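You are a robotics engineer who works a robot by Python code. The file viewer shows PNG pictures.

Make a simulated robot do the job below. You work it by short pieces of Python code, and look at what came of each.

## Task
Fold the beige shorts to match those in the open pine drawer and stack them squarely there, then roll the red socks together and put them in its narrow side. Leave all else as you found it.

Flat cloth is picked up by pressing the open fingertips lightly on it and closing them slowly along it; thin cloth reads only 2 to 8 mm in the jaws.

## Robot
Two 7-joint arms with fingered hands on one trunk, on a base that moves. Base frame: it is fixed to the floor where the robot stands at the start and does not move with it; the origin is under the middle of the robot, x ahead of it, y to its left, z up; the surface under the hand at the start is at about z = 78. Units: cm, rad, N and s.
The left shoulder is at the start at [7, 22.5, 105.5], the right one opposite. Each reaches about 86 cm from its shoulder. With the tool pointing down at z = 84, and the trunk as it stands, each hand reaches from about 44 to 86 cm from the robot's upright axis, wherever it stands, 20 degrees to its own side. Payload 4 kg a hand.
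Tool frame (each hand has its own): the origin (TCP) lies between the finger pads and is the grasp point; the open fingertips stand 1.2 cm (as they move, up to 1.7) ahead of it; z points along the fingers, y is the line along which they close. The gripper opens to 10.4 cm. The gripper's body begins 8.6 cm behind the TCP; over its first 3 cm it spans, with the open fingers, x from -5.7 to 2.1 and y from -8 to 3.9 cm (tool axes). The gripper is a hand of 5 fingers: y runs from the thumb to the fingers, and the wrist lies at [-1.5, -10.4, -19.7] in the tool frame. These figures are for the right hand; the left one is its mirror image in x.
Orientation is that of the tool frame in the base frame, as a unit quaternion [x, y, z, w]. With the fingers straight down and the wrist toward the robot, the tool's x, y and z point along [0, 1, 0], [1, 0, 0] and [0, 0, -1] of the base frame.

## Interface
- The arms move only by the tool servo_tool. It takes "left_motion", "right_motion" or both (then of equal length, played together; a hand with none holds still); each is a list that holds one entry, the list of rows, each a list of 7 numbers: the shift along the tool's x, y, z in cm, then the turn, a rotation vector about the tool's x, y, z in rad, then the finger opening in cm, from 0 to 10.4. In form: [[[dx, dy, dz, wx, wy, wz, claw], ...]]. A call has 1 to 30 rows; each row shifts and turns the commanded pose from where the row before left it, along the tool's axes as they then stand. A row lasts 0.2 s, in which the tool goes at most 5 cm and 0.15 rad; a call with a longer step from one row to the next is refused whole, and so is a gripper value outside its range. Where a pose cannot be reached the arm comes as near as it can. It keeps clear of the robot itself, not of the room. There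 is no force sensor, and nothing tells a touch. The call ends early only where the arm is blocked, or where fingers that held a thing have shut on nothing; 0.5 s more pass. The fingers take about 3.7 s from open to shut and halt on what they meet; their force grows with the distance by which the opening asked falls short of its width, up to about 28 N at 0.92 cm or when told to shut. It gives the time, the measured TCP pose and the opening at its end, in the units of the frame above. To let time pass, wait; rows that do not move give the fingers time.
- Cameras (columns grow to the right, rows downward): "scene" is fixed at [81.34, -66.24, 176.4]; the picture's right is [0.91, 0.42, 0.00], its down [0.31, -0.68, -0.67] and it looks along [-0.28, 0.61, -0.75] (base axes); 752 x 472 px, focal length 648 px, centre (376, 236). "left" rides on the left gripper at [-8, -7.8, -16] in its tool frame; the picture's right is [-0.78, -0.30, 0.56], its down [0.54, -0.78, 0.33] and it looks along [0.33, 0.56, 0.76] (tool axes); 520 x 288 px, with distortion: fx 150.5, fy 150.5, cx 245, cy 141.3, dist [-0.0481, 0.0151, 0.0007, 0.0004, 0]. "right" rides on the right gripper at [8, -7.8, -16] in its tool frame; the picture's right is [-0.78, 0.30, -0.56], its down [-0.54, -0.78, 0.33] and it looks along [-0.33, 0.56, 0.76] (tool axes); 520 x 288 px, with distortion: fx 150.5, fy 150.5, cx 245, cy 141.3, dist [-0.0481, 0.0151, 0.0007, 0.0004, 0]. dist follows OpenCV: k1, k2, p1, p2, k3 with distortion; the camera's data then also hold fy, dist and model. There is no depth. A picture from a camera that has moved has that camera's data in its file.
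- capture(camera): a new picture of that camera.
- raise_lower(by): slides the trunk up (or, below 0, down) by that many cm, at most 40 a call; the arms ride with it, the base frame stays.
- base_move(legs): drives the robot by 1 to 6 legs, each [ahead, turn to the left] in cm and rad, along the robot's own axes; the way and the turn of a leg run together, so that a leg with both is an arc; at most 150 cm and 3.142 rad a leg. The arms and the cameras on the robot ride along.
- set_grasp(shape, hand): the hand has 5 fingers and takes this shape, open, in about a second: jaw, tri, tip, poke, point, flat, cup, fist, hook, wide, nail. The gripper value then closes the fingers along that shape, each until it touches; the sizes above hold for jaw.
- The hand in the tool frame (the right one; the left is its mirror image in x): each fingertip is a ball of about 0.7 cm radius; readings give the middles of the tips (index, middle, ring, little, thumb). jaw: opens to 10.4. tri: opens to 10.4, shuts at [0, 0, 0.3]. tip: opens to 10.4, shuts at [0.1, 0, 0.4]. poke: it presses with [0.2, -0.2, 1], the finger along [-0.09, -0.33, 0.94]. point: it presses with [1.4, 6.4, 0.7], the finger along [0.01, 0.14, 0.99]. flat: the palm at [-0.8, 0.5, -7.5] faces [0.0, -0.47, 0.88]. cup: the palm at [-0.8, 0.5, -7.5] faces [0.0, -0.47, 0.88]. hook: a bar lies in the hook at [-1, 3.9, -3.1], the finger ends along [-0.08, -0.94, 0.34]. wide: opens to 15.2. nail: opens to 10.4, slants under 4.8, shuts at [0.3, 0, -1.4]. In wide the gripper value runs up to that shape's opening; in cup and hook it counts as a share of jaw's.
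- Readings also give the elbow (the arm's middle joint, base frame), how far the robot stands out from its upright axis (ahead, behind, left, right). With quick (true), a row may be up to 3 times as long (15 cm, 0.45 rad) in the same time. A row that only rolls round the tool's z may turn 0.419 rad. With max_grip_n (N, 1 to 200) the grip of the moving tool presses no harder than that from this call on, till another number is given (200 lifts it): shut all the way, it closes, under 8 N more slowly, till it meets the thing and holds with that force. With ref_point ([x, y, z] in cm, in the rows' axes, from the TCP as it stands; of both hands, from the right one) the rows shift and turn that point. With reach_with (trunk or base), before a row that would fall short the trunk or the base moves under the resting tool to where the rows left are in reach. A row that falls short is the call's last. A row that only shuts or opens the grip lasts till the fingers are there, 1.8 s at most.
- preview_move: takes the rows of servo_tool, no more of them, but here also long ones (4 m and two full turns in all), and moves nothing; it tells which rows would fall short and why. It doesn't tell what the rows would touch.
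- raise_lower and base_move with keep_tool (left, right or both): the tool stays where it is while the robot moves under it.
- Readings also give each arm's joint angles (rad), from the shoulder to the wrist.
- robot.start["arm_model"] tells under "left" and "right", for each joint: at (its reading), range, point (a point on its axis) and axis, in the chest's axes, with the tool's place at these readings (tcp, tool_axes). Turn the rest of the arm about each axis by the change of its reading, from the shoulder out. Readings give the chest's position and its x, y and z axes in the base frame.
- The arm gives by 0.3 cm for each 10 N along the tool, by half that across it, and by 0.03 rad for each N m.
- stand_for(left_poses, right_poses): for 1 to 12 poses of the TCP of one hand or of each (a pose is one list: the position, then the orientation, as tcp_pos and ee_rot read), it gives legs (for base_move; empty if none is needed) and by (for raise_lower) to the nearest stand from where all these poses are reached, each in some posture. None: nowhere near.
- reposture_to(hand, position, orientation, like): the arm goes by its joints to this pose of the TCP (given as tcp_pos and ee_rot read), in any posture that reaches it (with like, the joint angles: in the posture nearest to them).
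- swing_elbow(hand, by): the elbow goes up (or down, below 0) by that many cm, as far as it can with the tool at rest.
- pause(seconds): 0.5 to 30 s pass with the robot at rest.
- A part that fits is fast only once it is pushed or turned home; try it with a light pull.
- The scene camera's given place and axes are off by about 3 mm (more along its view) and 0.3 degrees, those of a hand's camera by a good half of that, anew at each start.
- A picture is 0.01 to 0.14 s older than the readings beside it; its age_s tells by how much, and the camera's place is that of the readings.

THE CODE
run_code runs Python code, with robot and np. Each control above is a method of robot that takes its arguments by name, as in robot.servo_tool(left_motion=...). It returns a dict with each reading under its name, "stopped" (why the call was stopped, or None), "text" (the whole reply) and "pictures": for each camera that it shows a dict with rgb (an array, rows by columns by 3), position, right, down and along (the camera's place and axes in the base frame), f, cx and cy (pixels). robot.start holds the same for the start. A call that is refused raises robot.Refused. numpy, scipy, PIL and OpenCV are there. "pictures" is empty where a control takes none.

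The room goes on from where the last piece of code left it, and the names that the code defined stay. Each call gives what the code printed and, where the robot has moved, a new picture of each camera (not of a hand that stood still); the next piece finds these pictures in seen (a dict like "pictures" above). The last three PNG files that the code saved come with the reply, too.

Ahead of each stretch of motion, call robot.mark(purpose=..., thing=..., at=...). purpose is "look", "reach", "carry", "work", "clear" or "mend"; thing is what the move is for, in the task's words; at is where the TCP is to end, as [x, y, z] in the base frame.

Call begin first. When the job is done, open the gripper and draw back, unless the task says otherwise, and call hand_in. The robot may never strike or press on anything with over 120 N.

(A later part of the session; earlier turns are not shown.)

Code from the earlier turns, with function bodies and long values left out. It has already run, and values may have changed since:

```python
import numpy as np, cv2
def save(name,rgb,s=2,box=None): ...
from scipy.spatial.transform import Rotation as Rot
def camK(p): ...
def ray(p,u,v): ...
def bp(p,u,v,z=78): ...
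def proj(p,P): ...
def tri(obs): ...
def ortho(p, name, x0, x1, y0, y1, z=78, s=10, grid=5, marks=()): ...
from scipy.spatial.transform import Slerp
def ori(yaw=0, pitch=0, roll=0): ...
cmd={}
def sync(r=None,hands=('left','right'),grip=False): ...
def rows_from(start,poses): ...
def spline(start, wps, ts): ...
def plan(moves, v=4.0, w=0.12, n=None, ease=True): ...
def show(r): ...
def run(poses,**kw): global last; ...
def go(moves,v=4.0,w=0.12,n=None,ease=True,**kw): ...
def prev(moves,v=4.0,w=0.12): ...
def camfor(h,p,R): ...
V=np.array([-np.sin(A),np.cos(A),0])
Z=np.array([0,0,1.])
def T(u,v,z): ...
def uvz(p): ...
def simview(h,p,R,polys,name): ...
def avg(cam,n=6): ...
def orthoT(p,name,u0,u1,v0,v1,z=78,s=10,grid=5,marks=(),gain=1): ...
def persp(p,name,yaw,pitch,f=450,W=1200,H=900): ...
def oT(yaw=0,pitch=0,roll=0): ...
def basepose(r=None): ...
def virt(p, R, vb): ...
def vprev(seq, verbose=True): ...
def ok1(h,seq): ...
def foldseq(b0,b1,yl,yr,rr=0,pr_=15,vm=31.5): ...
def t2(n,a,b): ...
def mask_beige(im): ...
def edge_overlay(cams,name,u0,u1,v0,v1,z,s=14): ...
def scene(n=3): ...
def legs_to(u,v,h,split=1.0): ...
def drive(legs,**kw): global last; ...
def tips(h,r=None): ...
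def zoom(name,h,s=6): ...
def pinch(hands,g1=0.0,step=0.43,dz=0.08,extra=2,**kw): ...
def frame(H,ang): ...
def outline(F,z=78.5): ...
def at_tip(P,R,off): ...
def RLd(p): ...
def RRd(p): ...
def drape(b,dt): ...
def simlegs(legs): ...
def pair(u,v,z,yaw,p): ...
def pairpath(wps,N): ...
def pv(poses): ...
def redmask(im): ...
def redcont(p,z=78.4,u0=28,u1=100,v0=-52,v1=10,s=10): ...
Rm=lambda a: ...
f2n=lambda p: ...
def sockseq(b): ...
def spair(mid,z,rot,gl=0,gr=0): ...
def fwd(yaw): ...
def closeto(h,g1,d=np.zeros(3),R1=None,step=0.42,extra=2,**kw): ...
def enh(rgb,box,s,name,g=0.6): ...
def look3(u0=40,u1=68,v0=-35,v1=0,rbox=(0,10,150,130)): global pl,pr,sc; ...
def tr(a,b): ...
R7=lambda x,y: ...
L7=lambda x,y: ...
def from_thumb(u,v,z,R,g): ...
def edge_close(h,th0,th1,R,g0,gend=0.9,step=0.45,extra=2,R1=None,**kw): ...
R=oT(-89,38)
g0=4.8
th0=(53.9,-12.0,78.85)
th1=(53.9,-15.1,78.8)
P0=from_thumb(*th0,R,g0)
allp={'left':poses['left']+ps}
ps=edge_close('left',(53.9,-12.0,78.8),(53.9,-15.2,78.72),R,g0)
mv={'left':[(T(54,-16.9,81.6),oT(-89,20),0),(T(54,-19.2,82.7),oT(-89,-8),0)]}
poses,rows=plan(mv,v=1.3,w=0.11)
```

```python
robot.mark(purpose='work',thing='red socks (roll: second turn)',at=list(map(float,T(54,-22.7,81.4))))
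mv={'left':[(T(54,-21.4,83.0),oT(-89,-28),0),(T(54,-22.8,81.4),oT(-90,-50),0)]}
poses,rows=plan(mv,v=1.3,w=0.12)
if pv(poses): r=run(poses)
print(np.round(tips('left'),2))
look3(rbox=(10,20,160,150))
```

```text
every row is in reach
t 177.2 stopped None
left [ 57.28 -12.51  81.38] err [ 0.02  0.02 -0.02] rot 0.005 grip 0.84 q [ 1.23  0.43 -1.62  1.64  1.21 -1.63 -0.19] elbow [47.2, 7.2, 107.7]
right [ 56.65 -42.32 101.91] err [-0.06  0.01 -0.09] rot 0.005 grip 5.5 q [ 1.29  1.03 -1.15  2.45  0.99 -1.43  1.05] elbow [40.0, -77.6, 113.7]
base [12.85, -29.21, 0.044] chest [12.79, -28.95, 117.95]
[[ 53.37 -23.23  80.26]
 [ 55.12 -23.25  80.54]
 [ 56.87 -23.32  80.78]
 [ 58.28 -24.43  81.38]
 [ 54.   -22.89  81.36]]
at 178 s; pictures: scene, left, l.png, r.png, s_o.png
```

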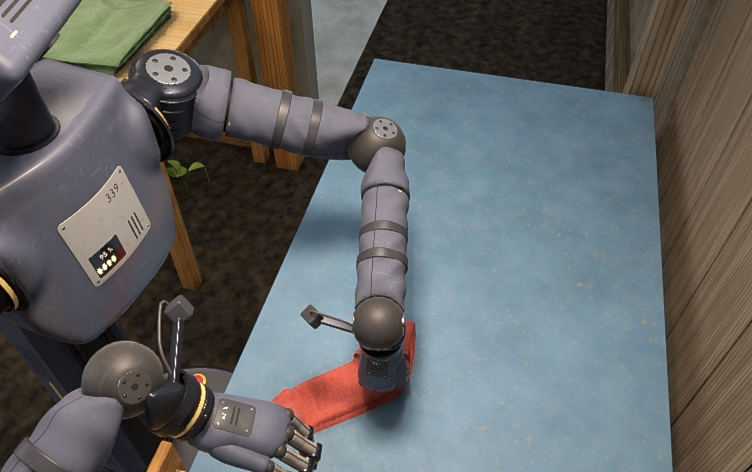

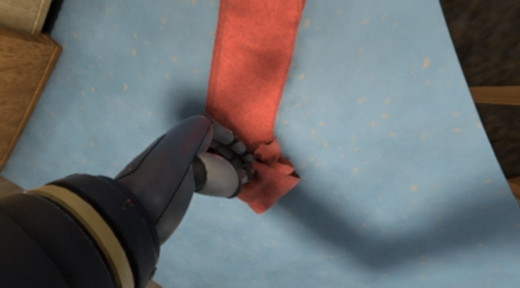

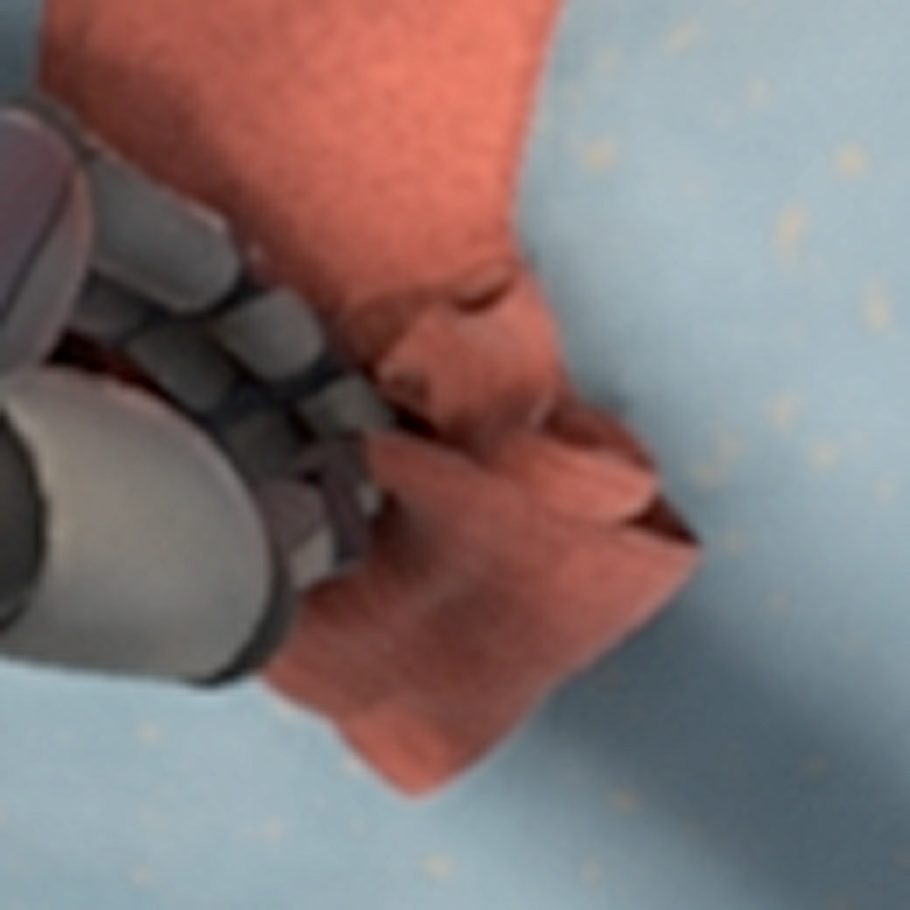

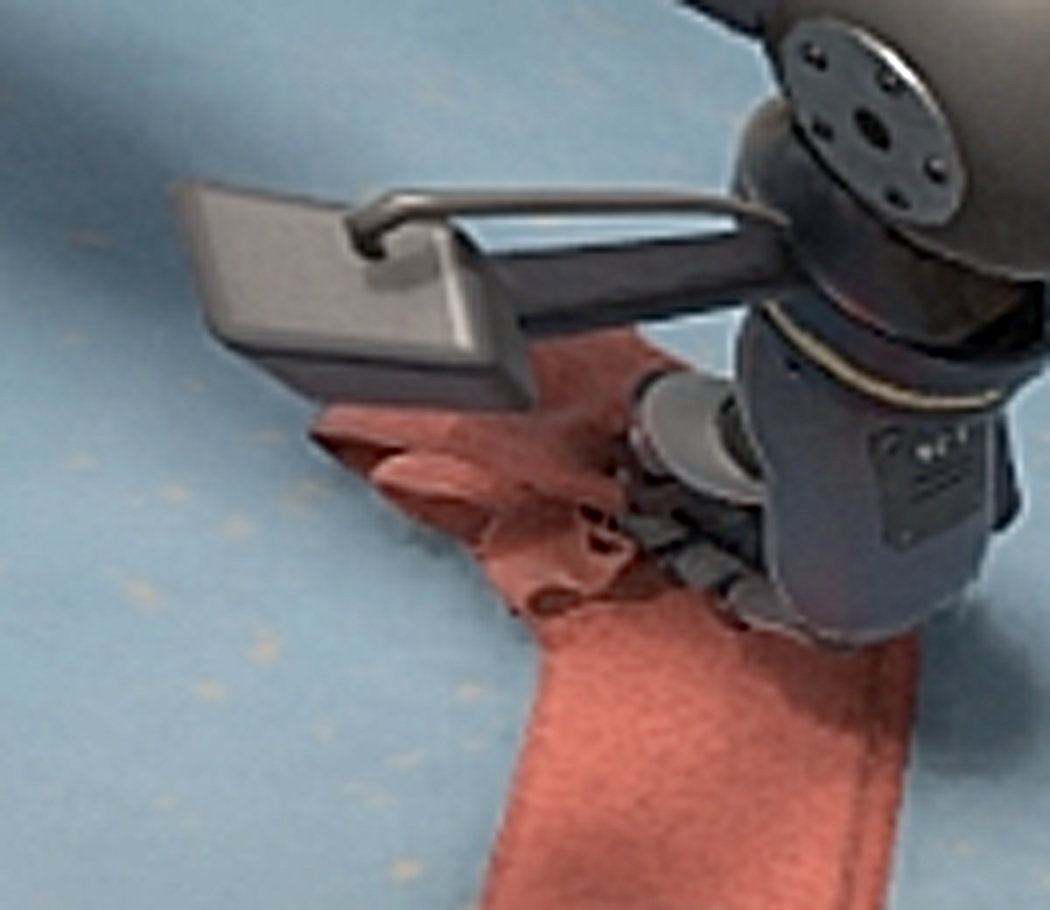

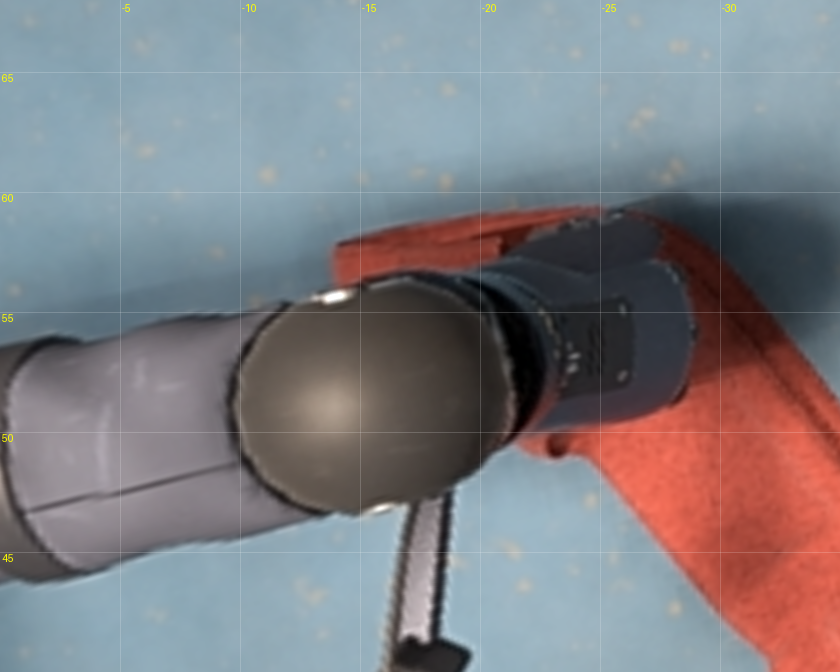

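```python
robot.mark(purpose='clear',thing='red socks (second turn)',at=list(map(float,T(54,-23.2,82.1))))
p0,R0_,g0=cmd['left']
sl=Slerp([0,1],Rot.concatenate([R0_,oT(-90,-45)]))
ps=[(p0+(T(54,-23.3,82.1)-p0)*(i+1)/5,sl((i+1)/5),0.8+2.0*(i+1)/5) for i in range(5)]
r=run({'left':ps})
robot.mark(purpose='reach',thing='red socks (roll: third turn)',at=list(map(float,T(54,-14.5,84))))
mv={'left':[(T(54,-24.8,84.0),oT(-90,-36),3.4),(T(54,-21.5,86),oT(-90,-15),3.8),(T(54,-14.8,84.2),oT(-90,8),4.0)]}
poses,rows=plan(mv,v=2.5,w=0.13)
if pv(poses): r=run(poses)
print(np.round(tips('left'),2))
look3(rbox=(10,20,160,150))
```

```text
t 179.1 stopped None
left [ 57.34 -12.93  82.04] err [-0.01  0.09 -0.06] rot 0.002 grip 2.69 q [ 1.25  0.48 -1.6   1.68  1.24 -1.57 -0.2 ] elbow [46.8, 8.5, 108.3]
right [ 56.63 -42.3  101.92] err [-0.08  0.03 -0.08] rot 0.005 grip 5.5 q [ 1.3   1.03 -1.15  2.45  0.99 -1.43  1.05] elbow [40.0, -77.6, 113.7]
base [12.86, -29.21, 0.044] chest [12.76, -28.92, 117.88]
every row is in reach
t 181.4 stopped None
left [55.77 -4.6  84.17] err [-0.03  0.06 -0.03] rot 0.006 grip 3.79 q [ 0.85  1.18 -1.17  1.84  1.95 -0.89 -1.11] elbow [28.8, 24.1, 108.9]
right [ 56.62 -42.28 101.92] err [-0.09  0.05 -0.08] rot 0.004 grip 5.5 q [ 1.3   1.03 -1.15  2.45  0.99 -1.43  1.05] elbow [40.0, -77.6, 113.7]
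base [12.86, -29.21, 0.044] chest [12.76, -28.89, 117.88]
[[ 53.37 -17.4   84.21]
 [ 55.03 -17.34  84.15]
 [ 56.83 -17.38  84.5 ]
 [ 58.31 -17.42  85.77]
 [ 54.14 -12.14  83.45]]
at 181 s; pictures: scene, left, l.png, r.png, s_o.png
```

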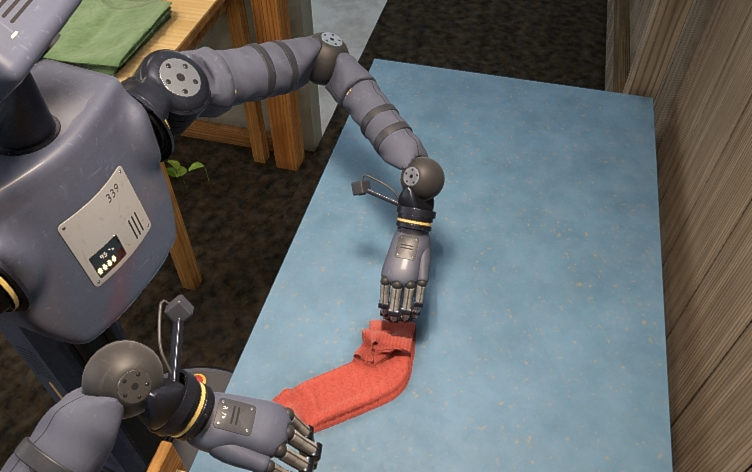

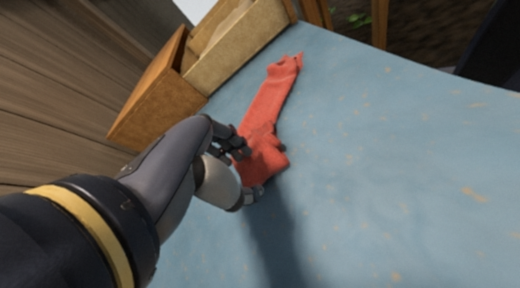

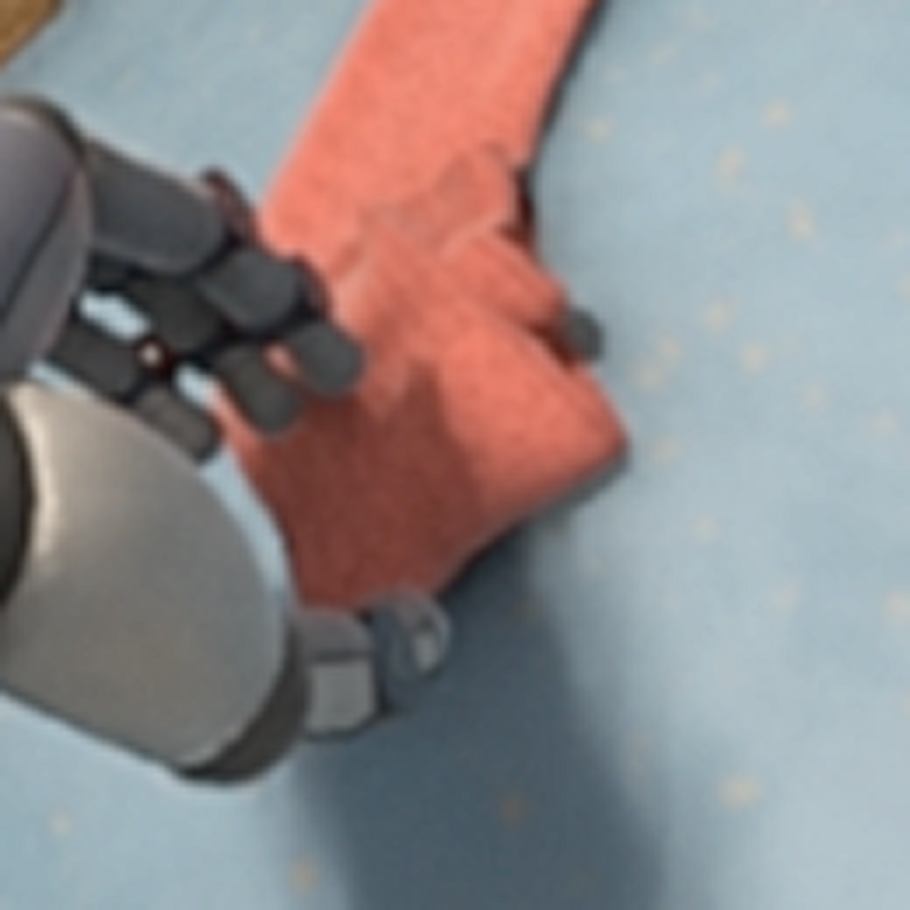

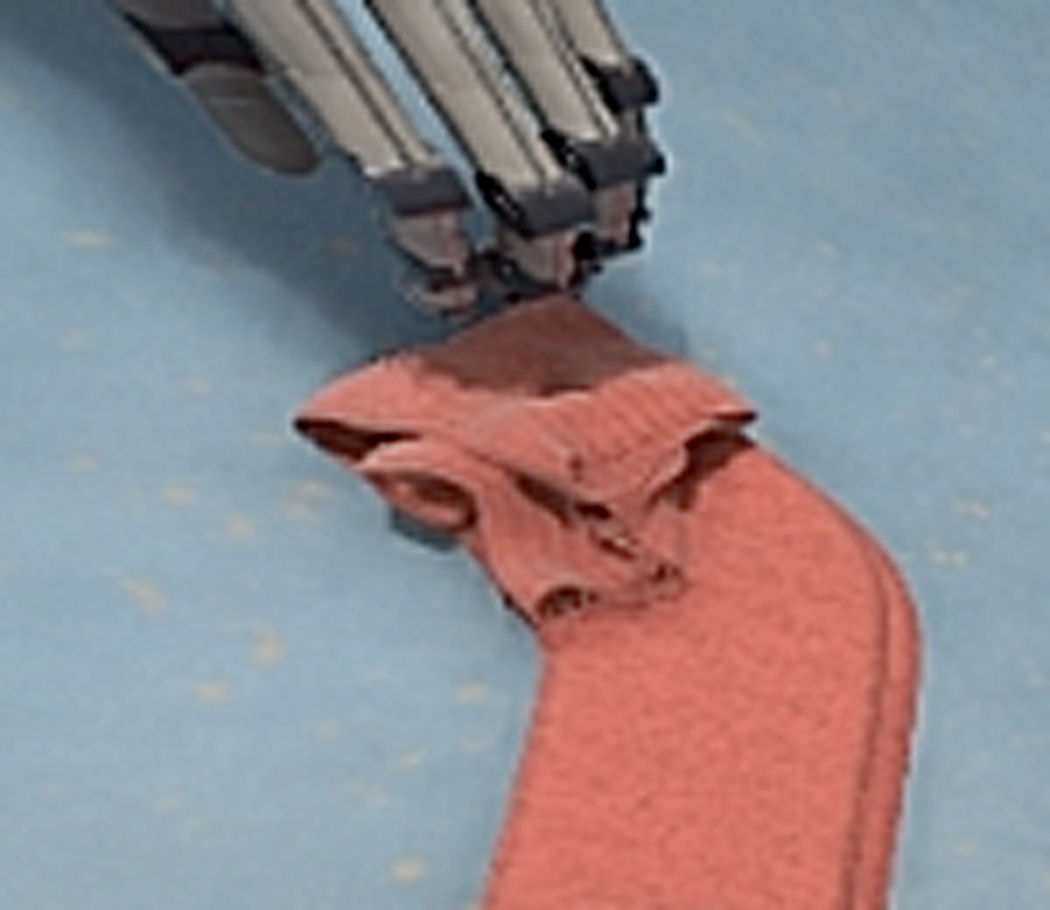

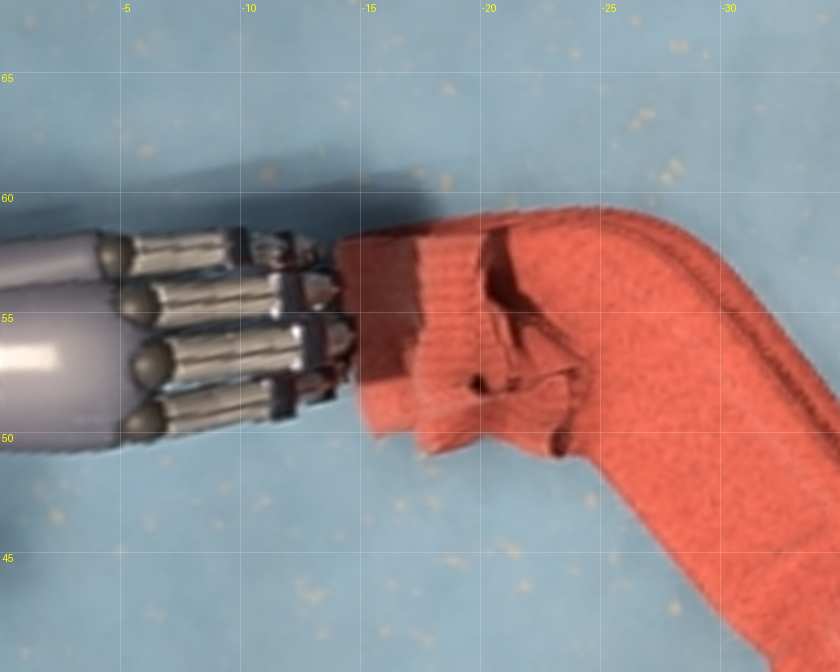

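```python
R=oT(-88,10);g0=4.3
th0=(54.0,-13.7,78.68)
P0=from_thumb(*th0,R,g0)
robot.mark(purpose='reach',thing='red socks (roll: third turn)',at=list(map(float,P0)))
r=go({'left':[(P0+1.8*Z+0.3*V,R,g0),(P0,R,g0)]},v=2,w=0.11)
print(np.round(tips('left'),2))
look3(rbox=(10,20,160,150))
```

```text
t 182.4 stopped None
left [56.28 -6.29 79.75] err [0.02 0.06 0.25] rot 0.008 grip 4.2 q [ 0.8   1.11 -1.23  1.77  1.95 -0.77 -1.17] elbow [29.7, 23.1, 106.9]
right [ 56.55 -42.31 101.96] err [-0.16  0.02 -0.04] rot 0.005 grip 5.5 q [ 1.3   1.03 -1.15  2.45  0.99 -1.43  1.05] elbow [40.0, -77.6, 113.7]
base [12.85, -29.21, 0.044] chest [12.67, -28.95, 117.89]
[[ 53.74 -19.35  79.89]
 [ 55.42 -19.29  79.92]
 [ 56.97 -19.31  80.28]
 [ 58.62 -19.17  81.44]
 [ 54.06 -13.74  79.01]]
at 182 s; pictures: scene, left, l.png, r.png, s_o.png
```

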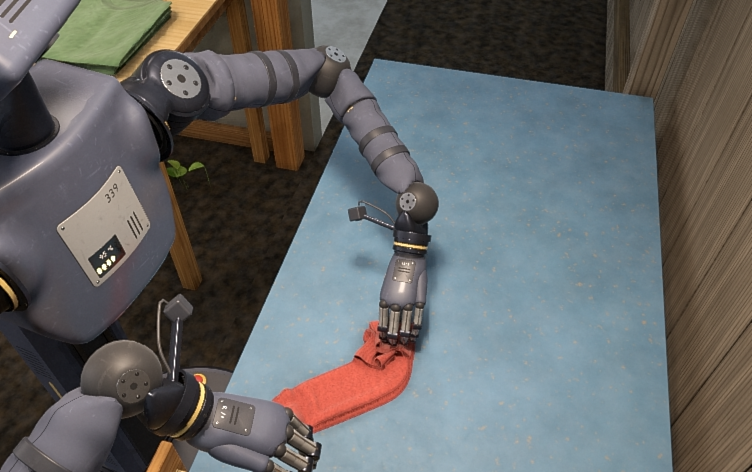

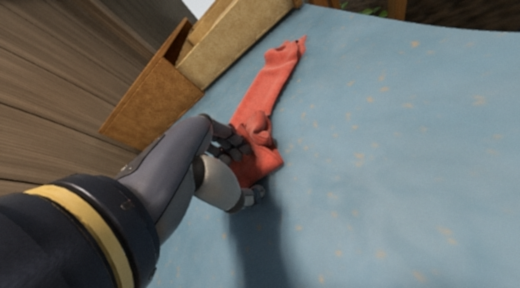

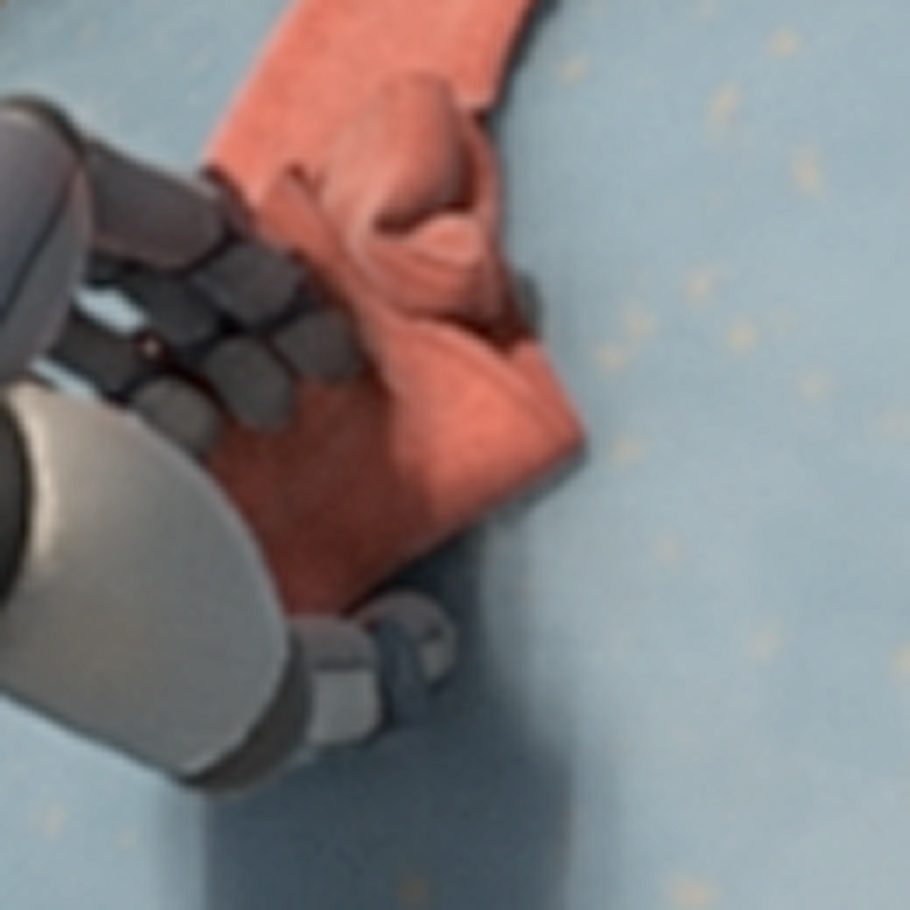

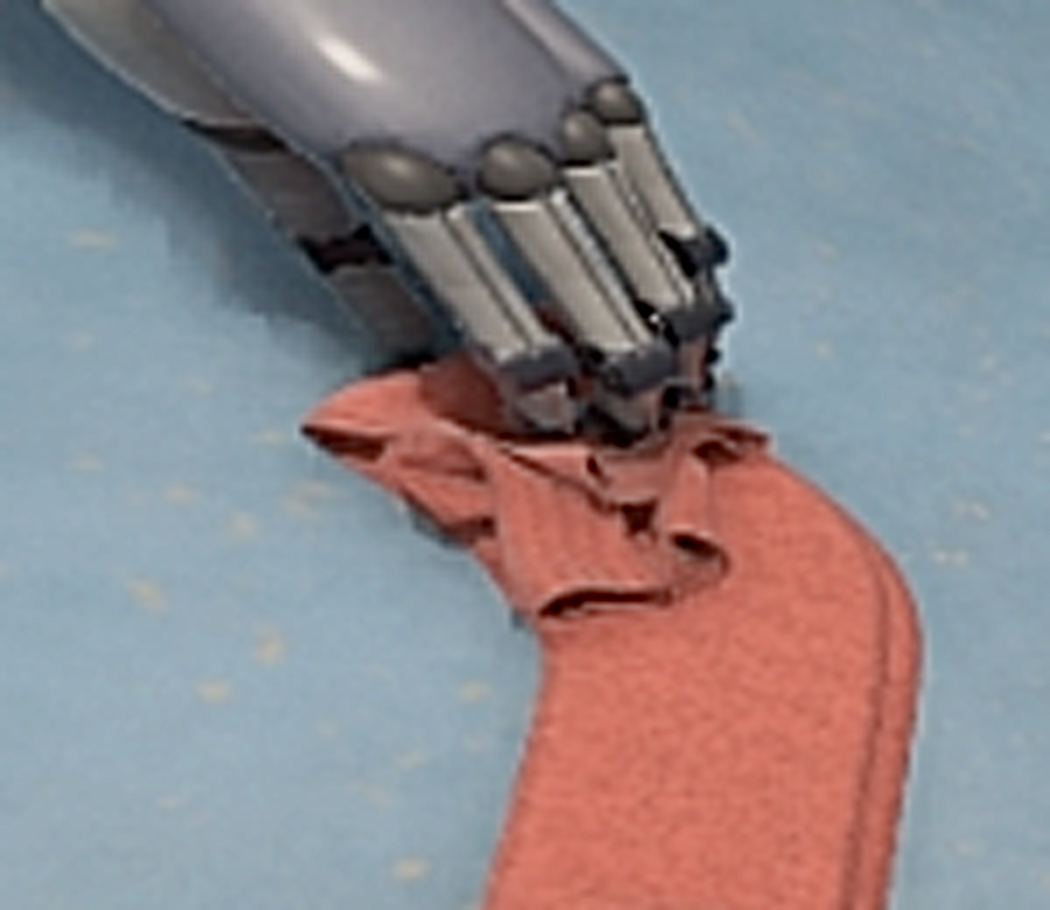

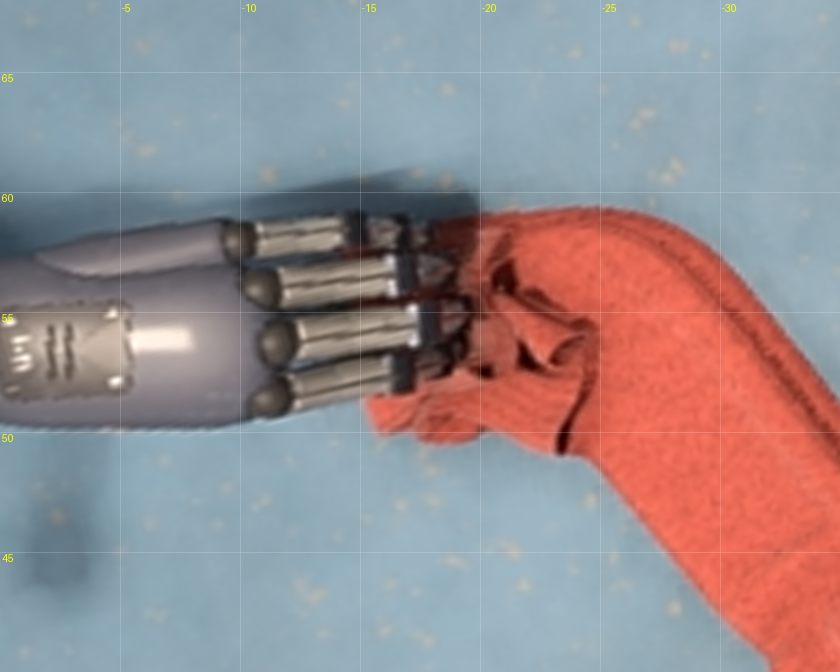

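```python
def from_fing(u,v,z,R,g): return at_tip(T(u,v,z),R,[0.0,g/2+0.69,0.40])
def scoop(f0,f1,yaw,g0,dz0,dz1,gend=0.8,step=0.43,extra=2,pmax=30):
    n=int(np.ceil(g0/step));ps=[]
    for i in range(n+extra):
        g=max(0,g0*(1-(i+1)/n));ge=max(g,gend);s=(g0-ge)/(g0-gend)
        dz=dz0+(dz1-dz0)*s**2
        pit=min(pmax,np.degrees(np.arcsin((dz+0.1)/(ge+1.5))))
        R=oT(yaw,pit);f=np.array(f0)+(np.array(f1)-np.array(f0))*s
        ps.append((from_fing(*f,R,ge),R,g))
    return ps
robot.mark(purpose='work',thing='red socks (roll: third turn)',at=list(map(float,T(54,-20.5,82.6))))
ps=scoop((54.2,-19.35,79.63),(54.2,-19.2,79.62),-88,4.3,1.12,0.8)
print([np.round(uvz(p[0]),2) for p in ps[::3]])
r=run({'left':ps},max_grip_n=14)
print(np.round(tips('left'),2))
look3(rbox=(10,20,160,150))
```

```text
[array([ 54.11, -16.69,  79.42]), array([ 54.13, -17.26,  79.45]), array([ 54.15, -17.83,  79.53]), array([ 54.16, -18.04,  79.56])]
t 185.7 stopped None
left [56.52 -7.82 79.56] err [-0.03 -0.   -0.  ] rot 0.006 grip 0.72 q [ 0.62  1.08 -1.09  1.68  2.26 -0.77 -1.51] elbow [28.2, 22.6, 104.4]
right [ 56.62 -42.3  101.93] err [-0.09  0.03 -0.07] rot 0.004 grip 5.5 q [ 1.3   1.03 -1.15  2.45  0.99 -1.43  1.05] elbow [40.0, -77.6, 113.7]
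base [12.86, -29.21, 0.044] chest [12.75, -28.92, 117.88]
[[ 53.63 -19.21  79.63]
 [ 55.2  -19.02  79.57]
 [ 56.96 -18.52  79.74]
 [ 58.48 -18.16  80.97]
 [ 53.87 -17.66  79.4 ]]
at 186 s; pictures: scene, left, l.png, r.png, s_o.png
```

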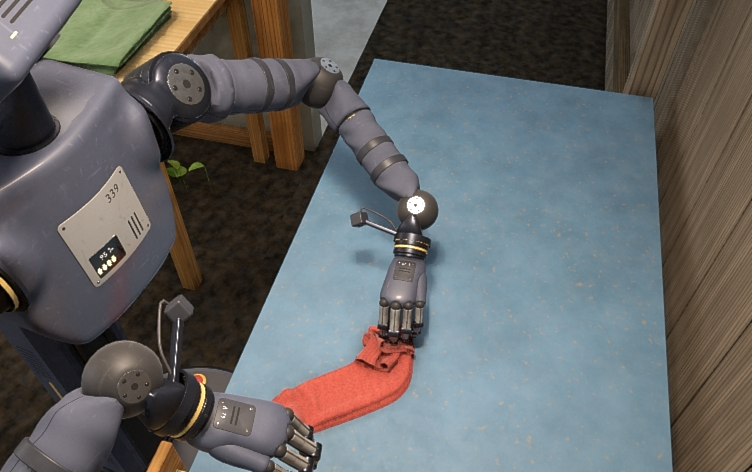

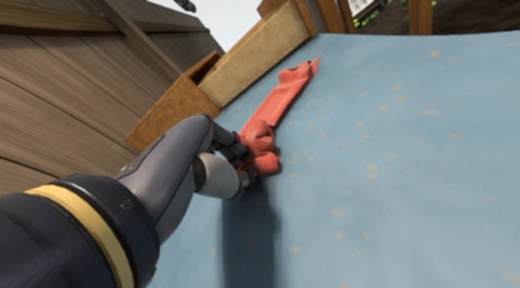

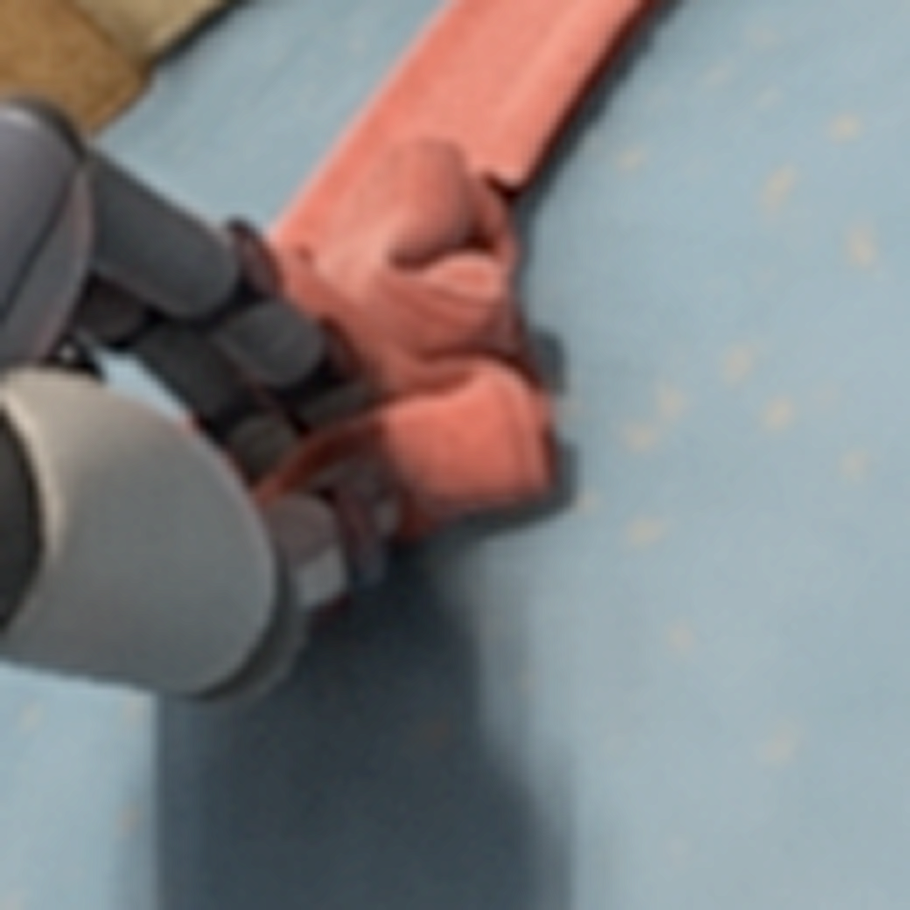

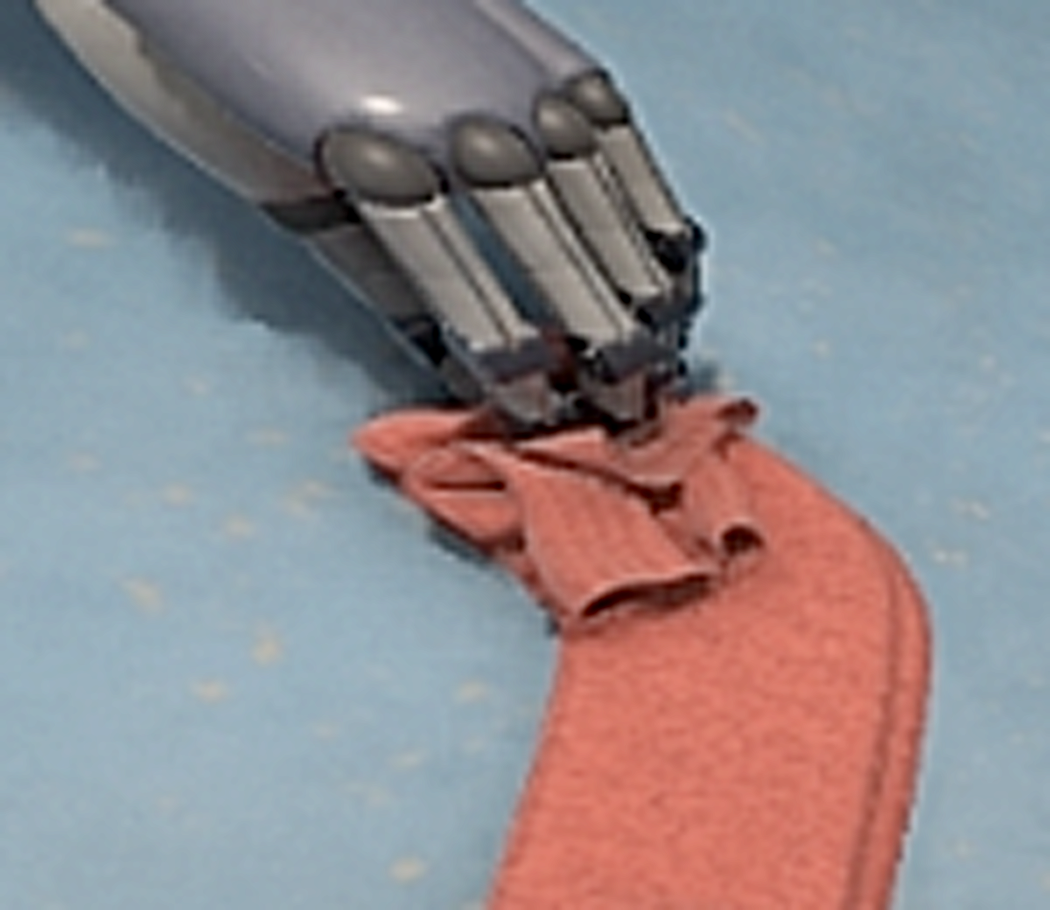

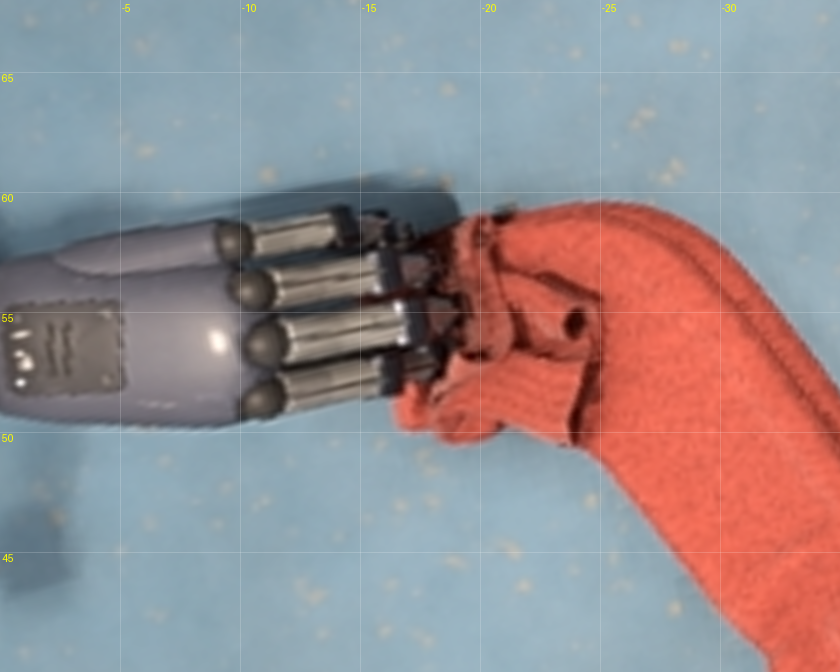

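```python
mv={'left':[(T(54.0,-19.2,82.2),oT(-92,8),0),(T(53.5,-22.0,84.4),oT(-101,-14),0)]}
poses,rows=plan(mv,v=1.4,w=0.12)
if pv(poses): r=run(poses)
print(np.round(tips('left'),2))
look3(rbox=(10,20,160,150))
```

```text
every row is in reach
t 187.8 stopped None
left [ 56.62 -11.76  84.33] err [-0.    0.07 -0.07] rot 0.007 grip 0.65 q [ 1.15  0.84 -1.41  1.87  1.51 -1.18 -0.66] elbow [39.2, 18.1, 108.6]
right [ 56.64 -42.29 101.92] err [-0.07  0.04 -0.08] rot 0.005 grip 5.5 q [ 1.3   1.03 -1.15  2.45  0.99 -1.43  1.05] elbow [40.0, -77.6, 113.7]
base [12.85, -29.21, 0.044] chest [12.77, -28.92, 117.89]
[[ 52.78 -22.77  83.69]
 [ 54.52 -22.87  83.79]
 [ 56.16 -22.92  84.09]
 [ 57.52 -23.77  85.25]
 [ 53.46 -21.46  84.35]]
at 188 s; pictures: scene, left, l.png, r.png, s_o.png
```

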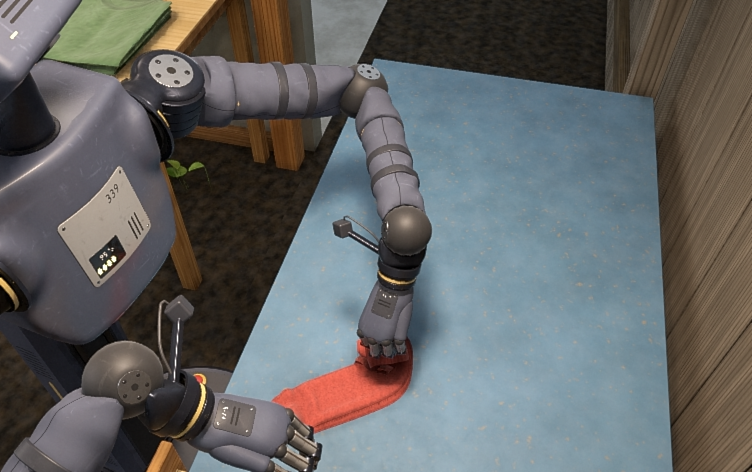

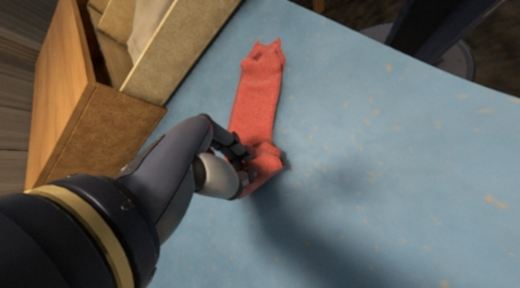

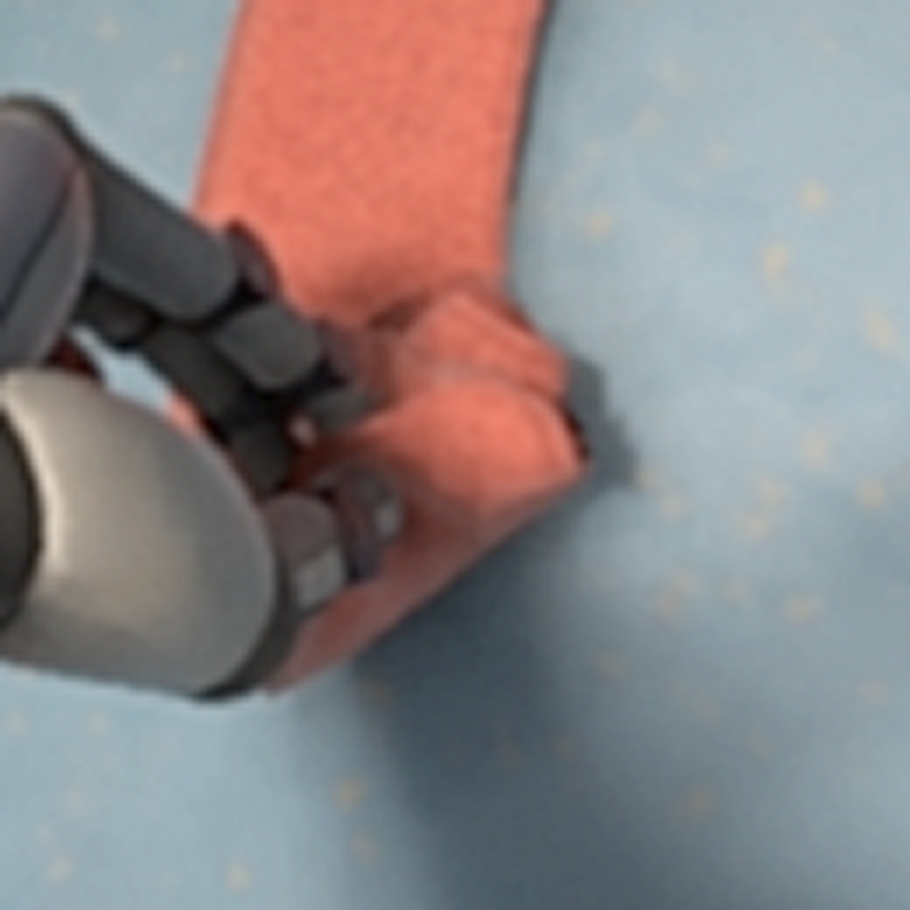

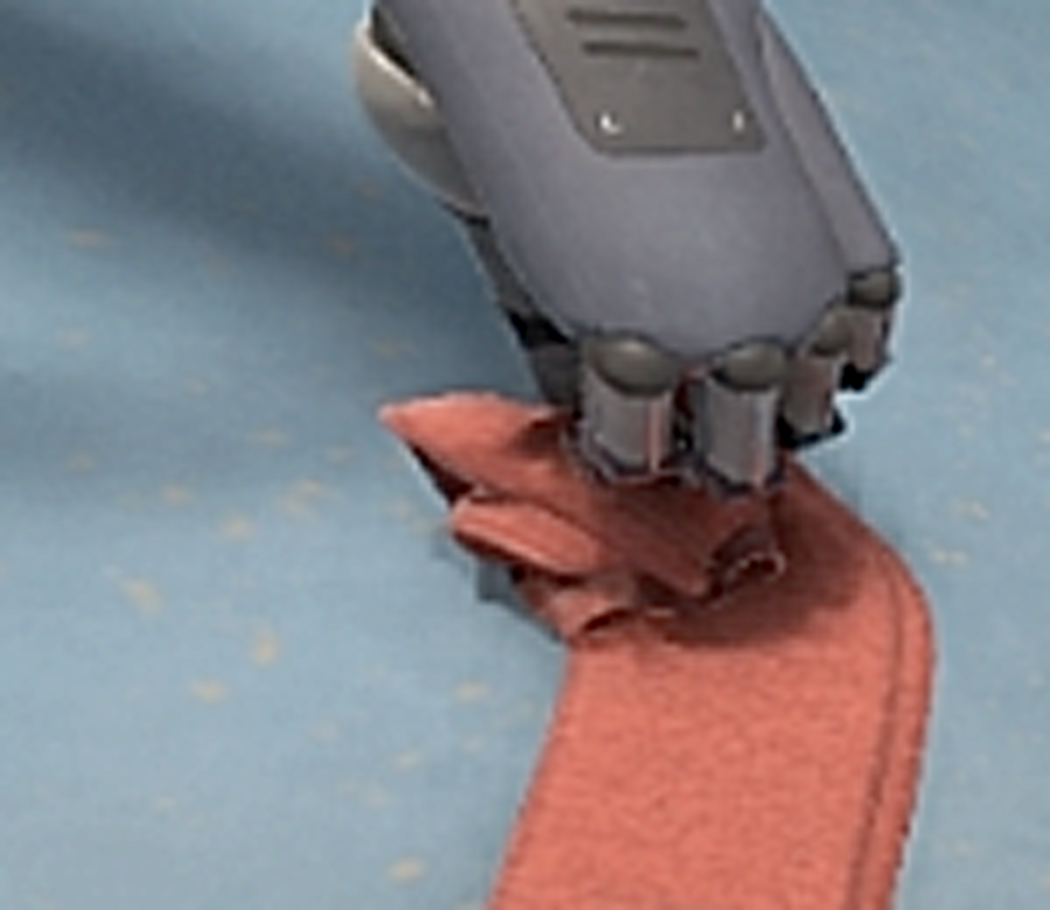

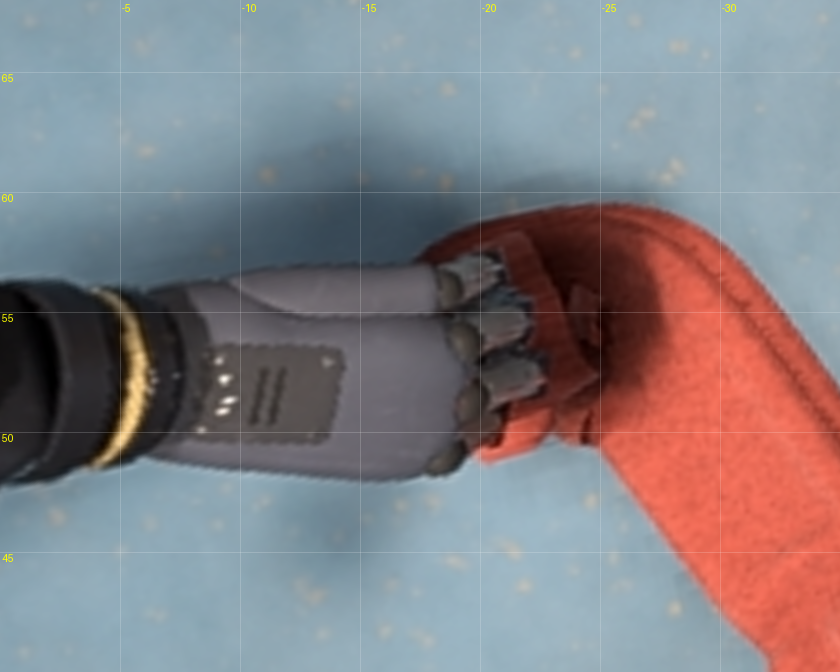

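```python
robot.mark(purpose='work',thing='red socks (roll: third turn)',at=list(map(float,T(52.3,-27.3,81.6))))
mv={'left':[(T(53.0,-24.3,83.7),oT(-108,-38),0),(T(52.3,-27.3,81.7),oT(-116,-54),0)]}
poses,rows=plan(mv,v=1.3,w=0.12)
if pv(poses): r=run(poses)
print(np.round(tips('left'),2))
look3(36,64,-42,-10,rbox=(10,20,160,150))
```

```text
every row is in reach
t 189.8 stopped None
left [ 56.35 -17.25  81.66] err [-0.06  0.01 -0.04] rot 0.005 grip 0.48 q [ 1.29  0.29 -1.74  1.71  1.15 -1.64 -0.4 ] elbow [49.3, 2.6, 108.6]
right [ 56.64 -42.32 101.92] err [-0.07  0.01 -0.08] rot 0.005 grip 5.5 q [ 1.3   1.03 -1.15  2.45  0.99 -1.43  1.05] elbow [40.0, -77.6, 113.7]
base [12.85, -29.21, 0.044] chest [12.78, -28.95, 117.87]
[[ 51.5  -27.25  80.63]
 [ 53.19 -27.98  80.78]
 [ 54.77 -28.62  81.2 ]
 [ 55.44 -30.32  81.85]
 [ 52.27 -26.95  81.93]]
at 190 s; pictures: scene, left, l.png, r.png, s_o.png
```

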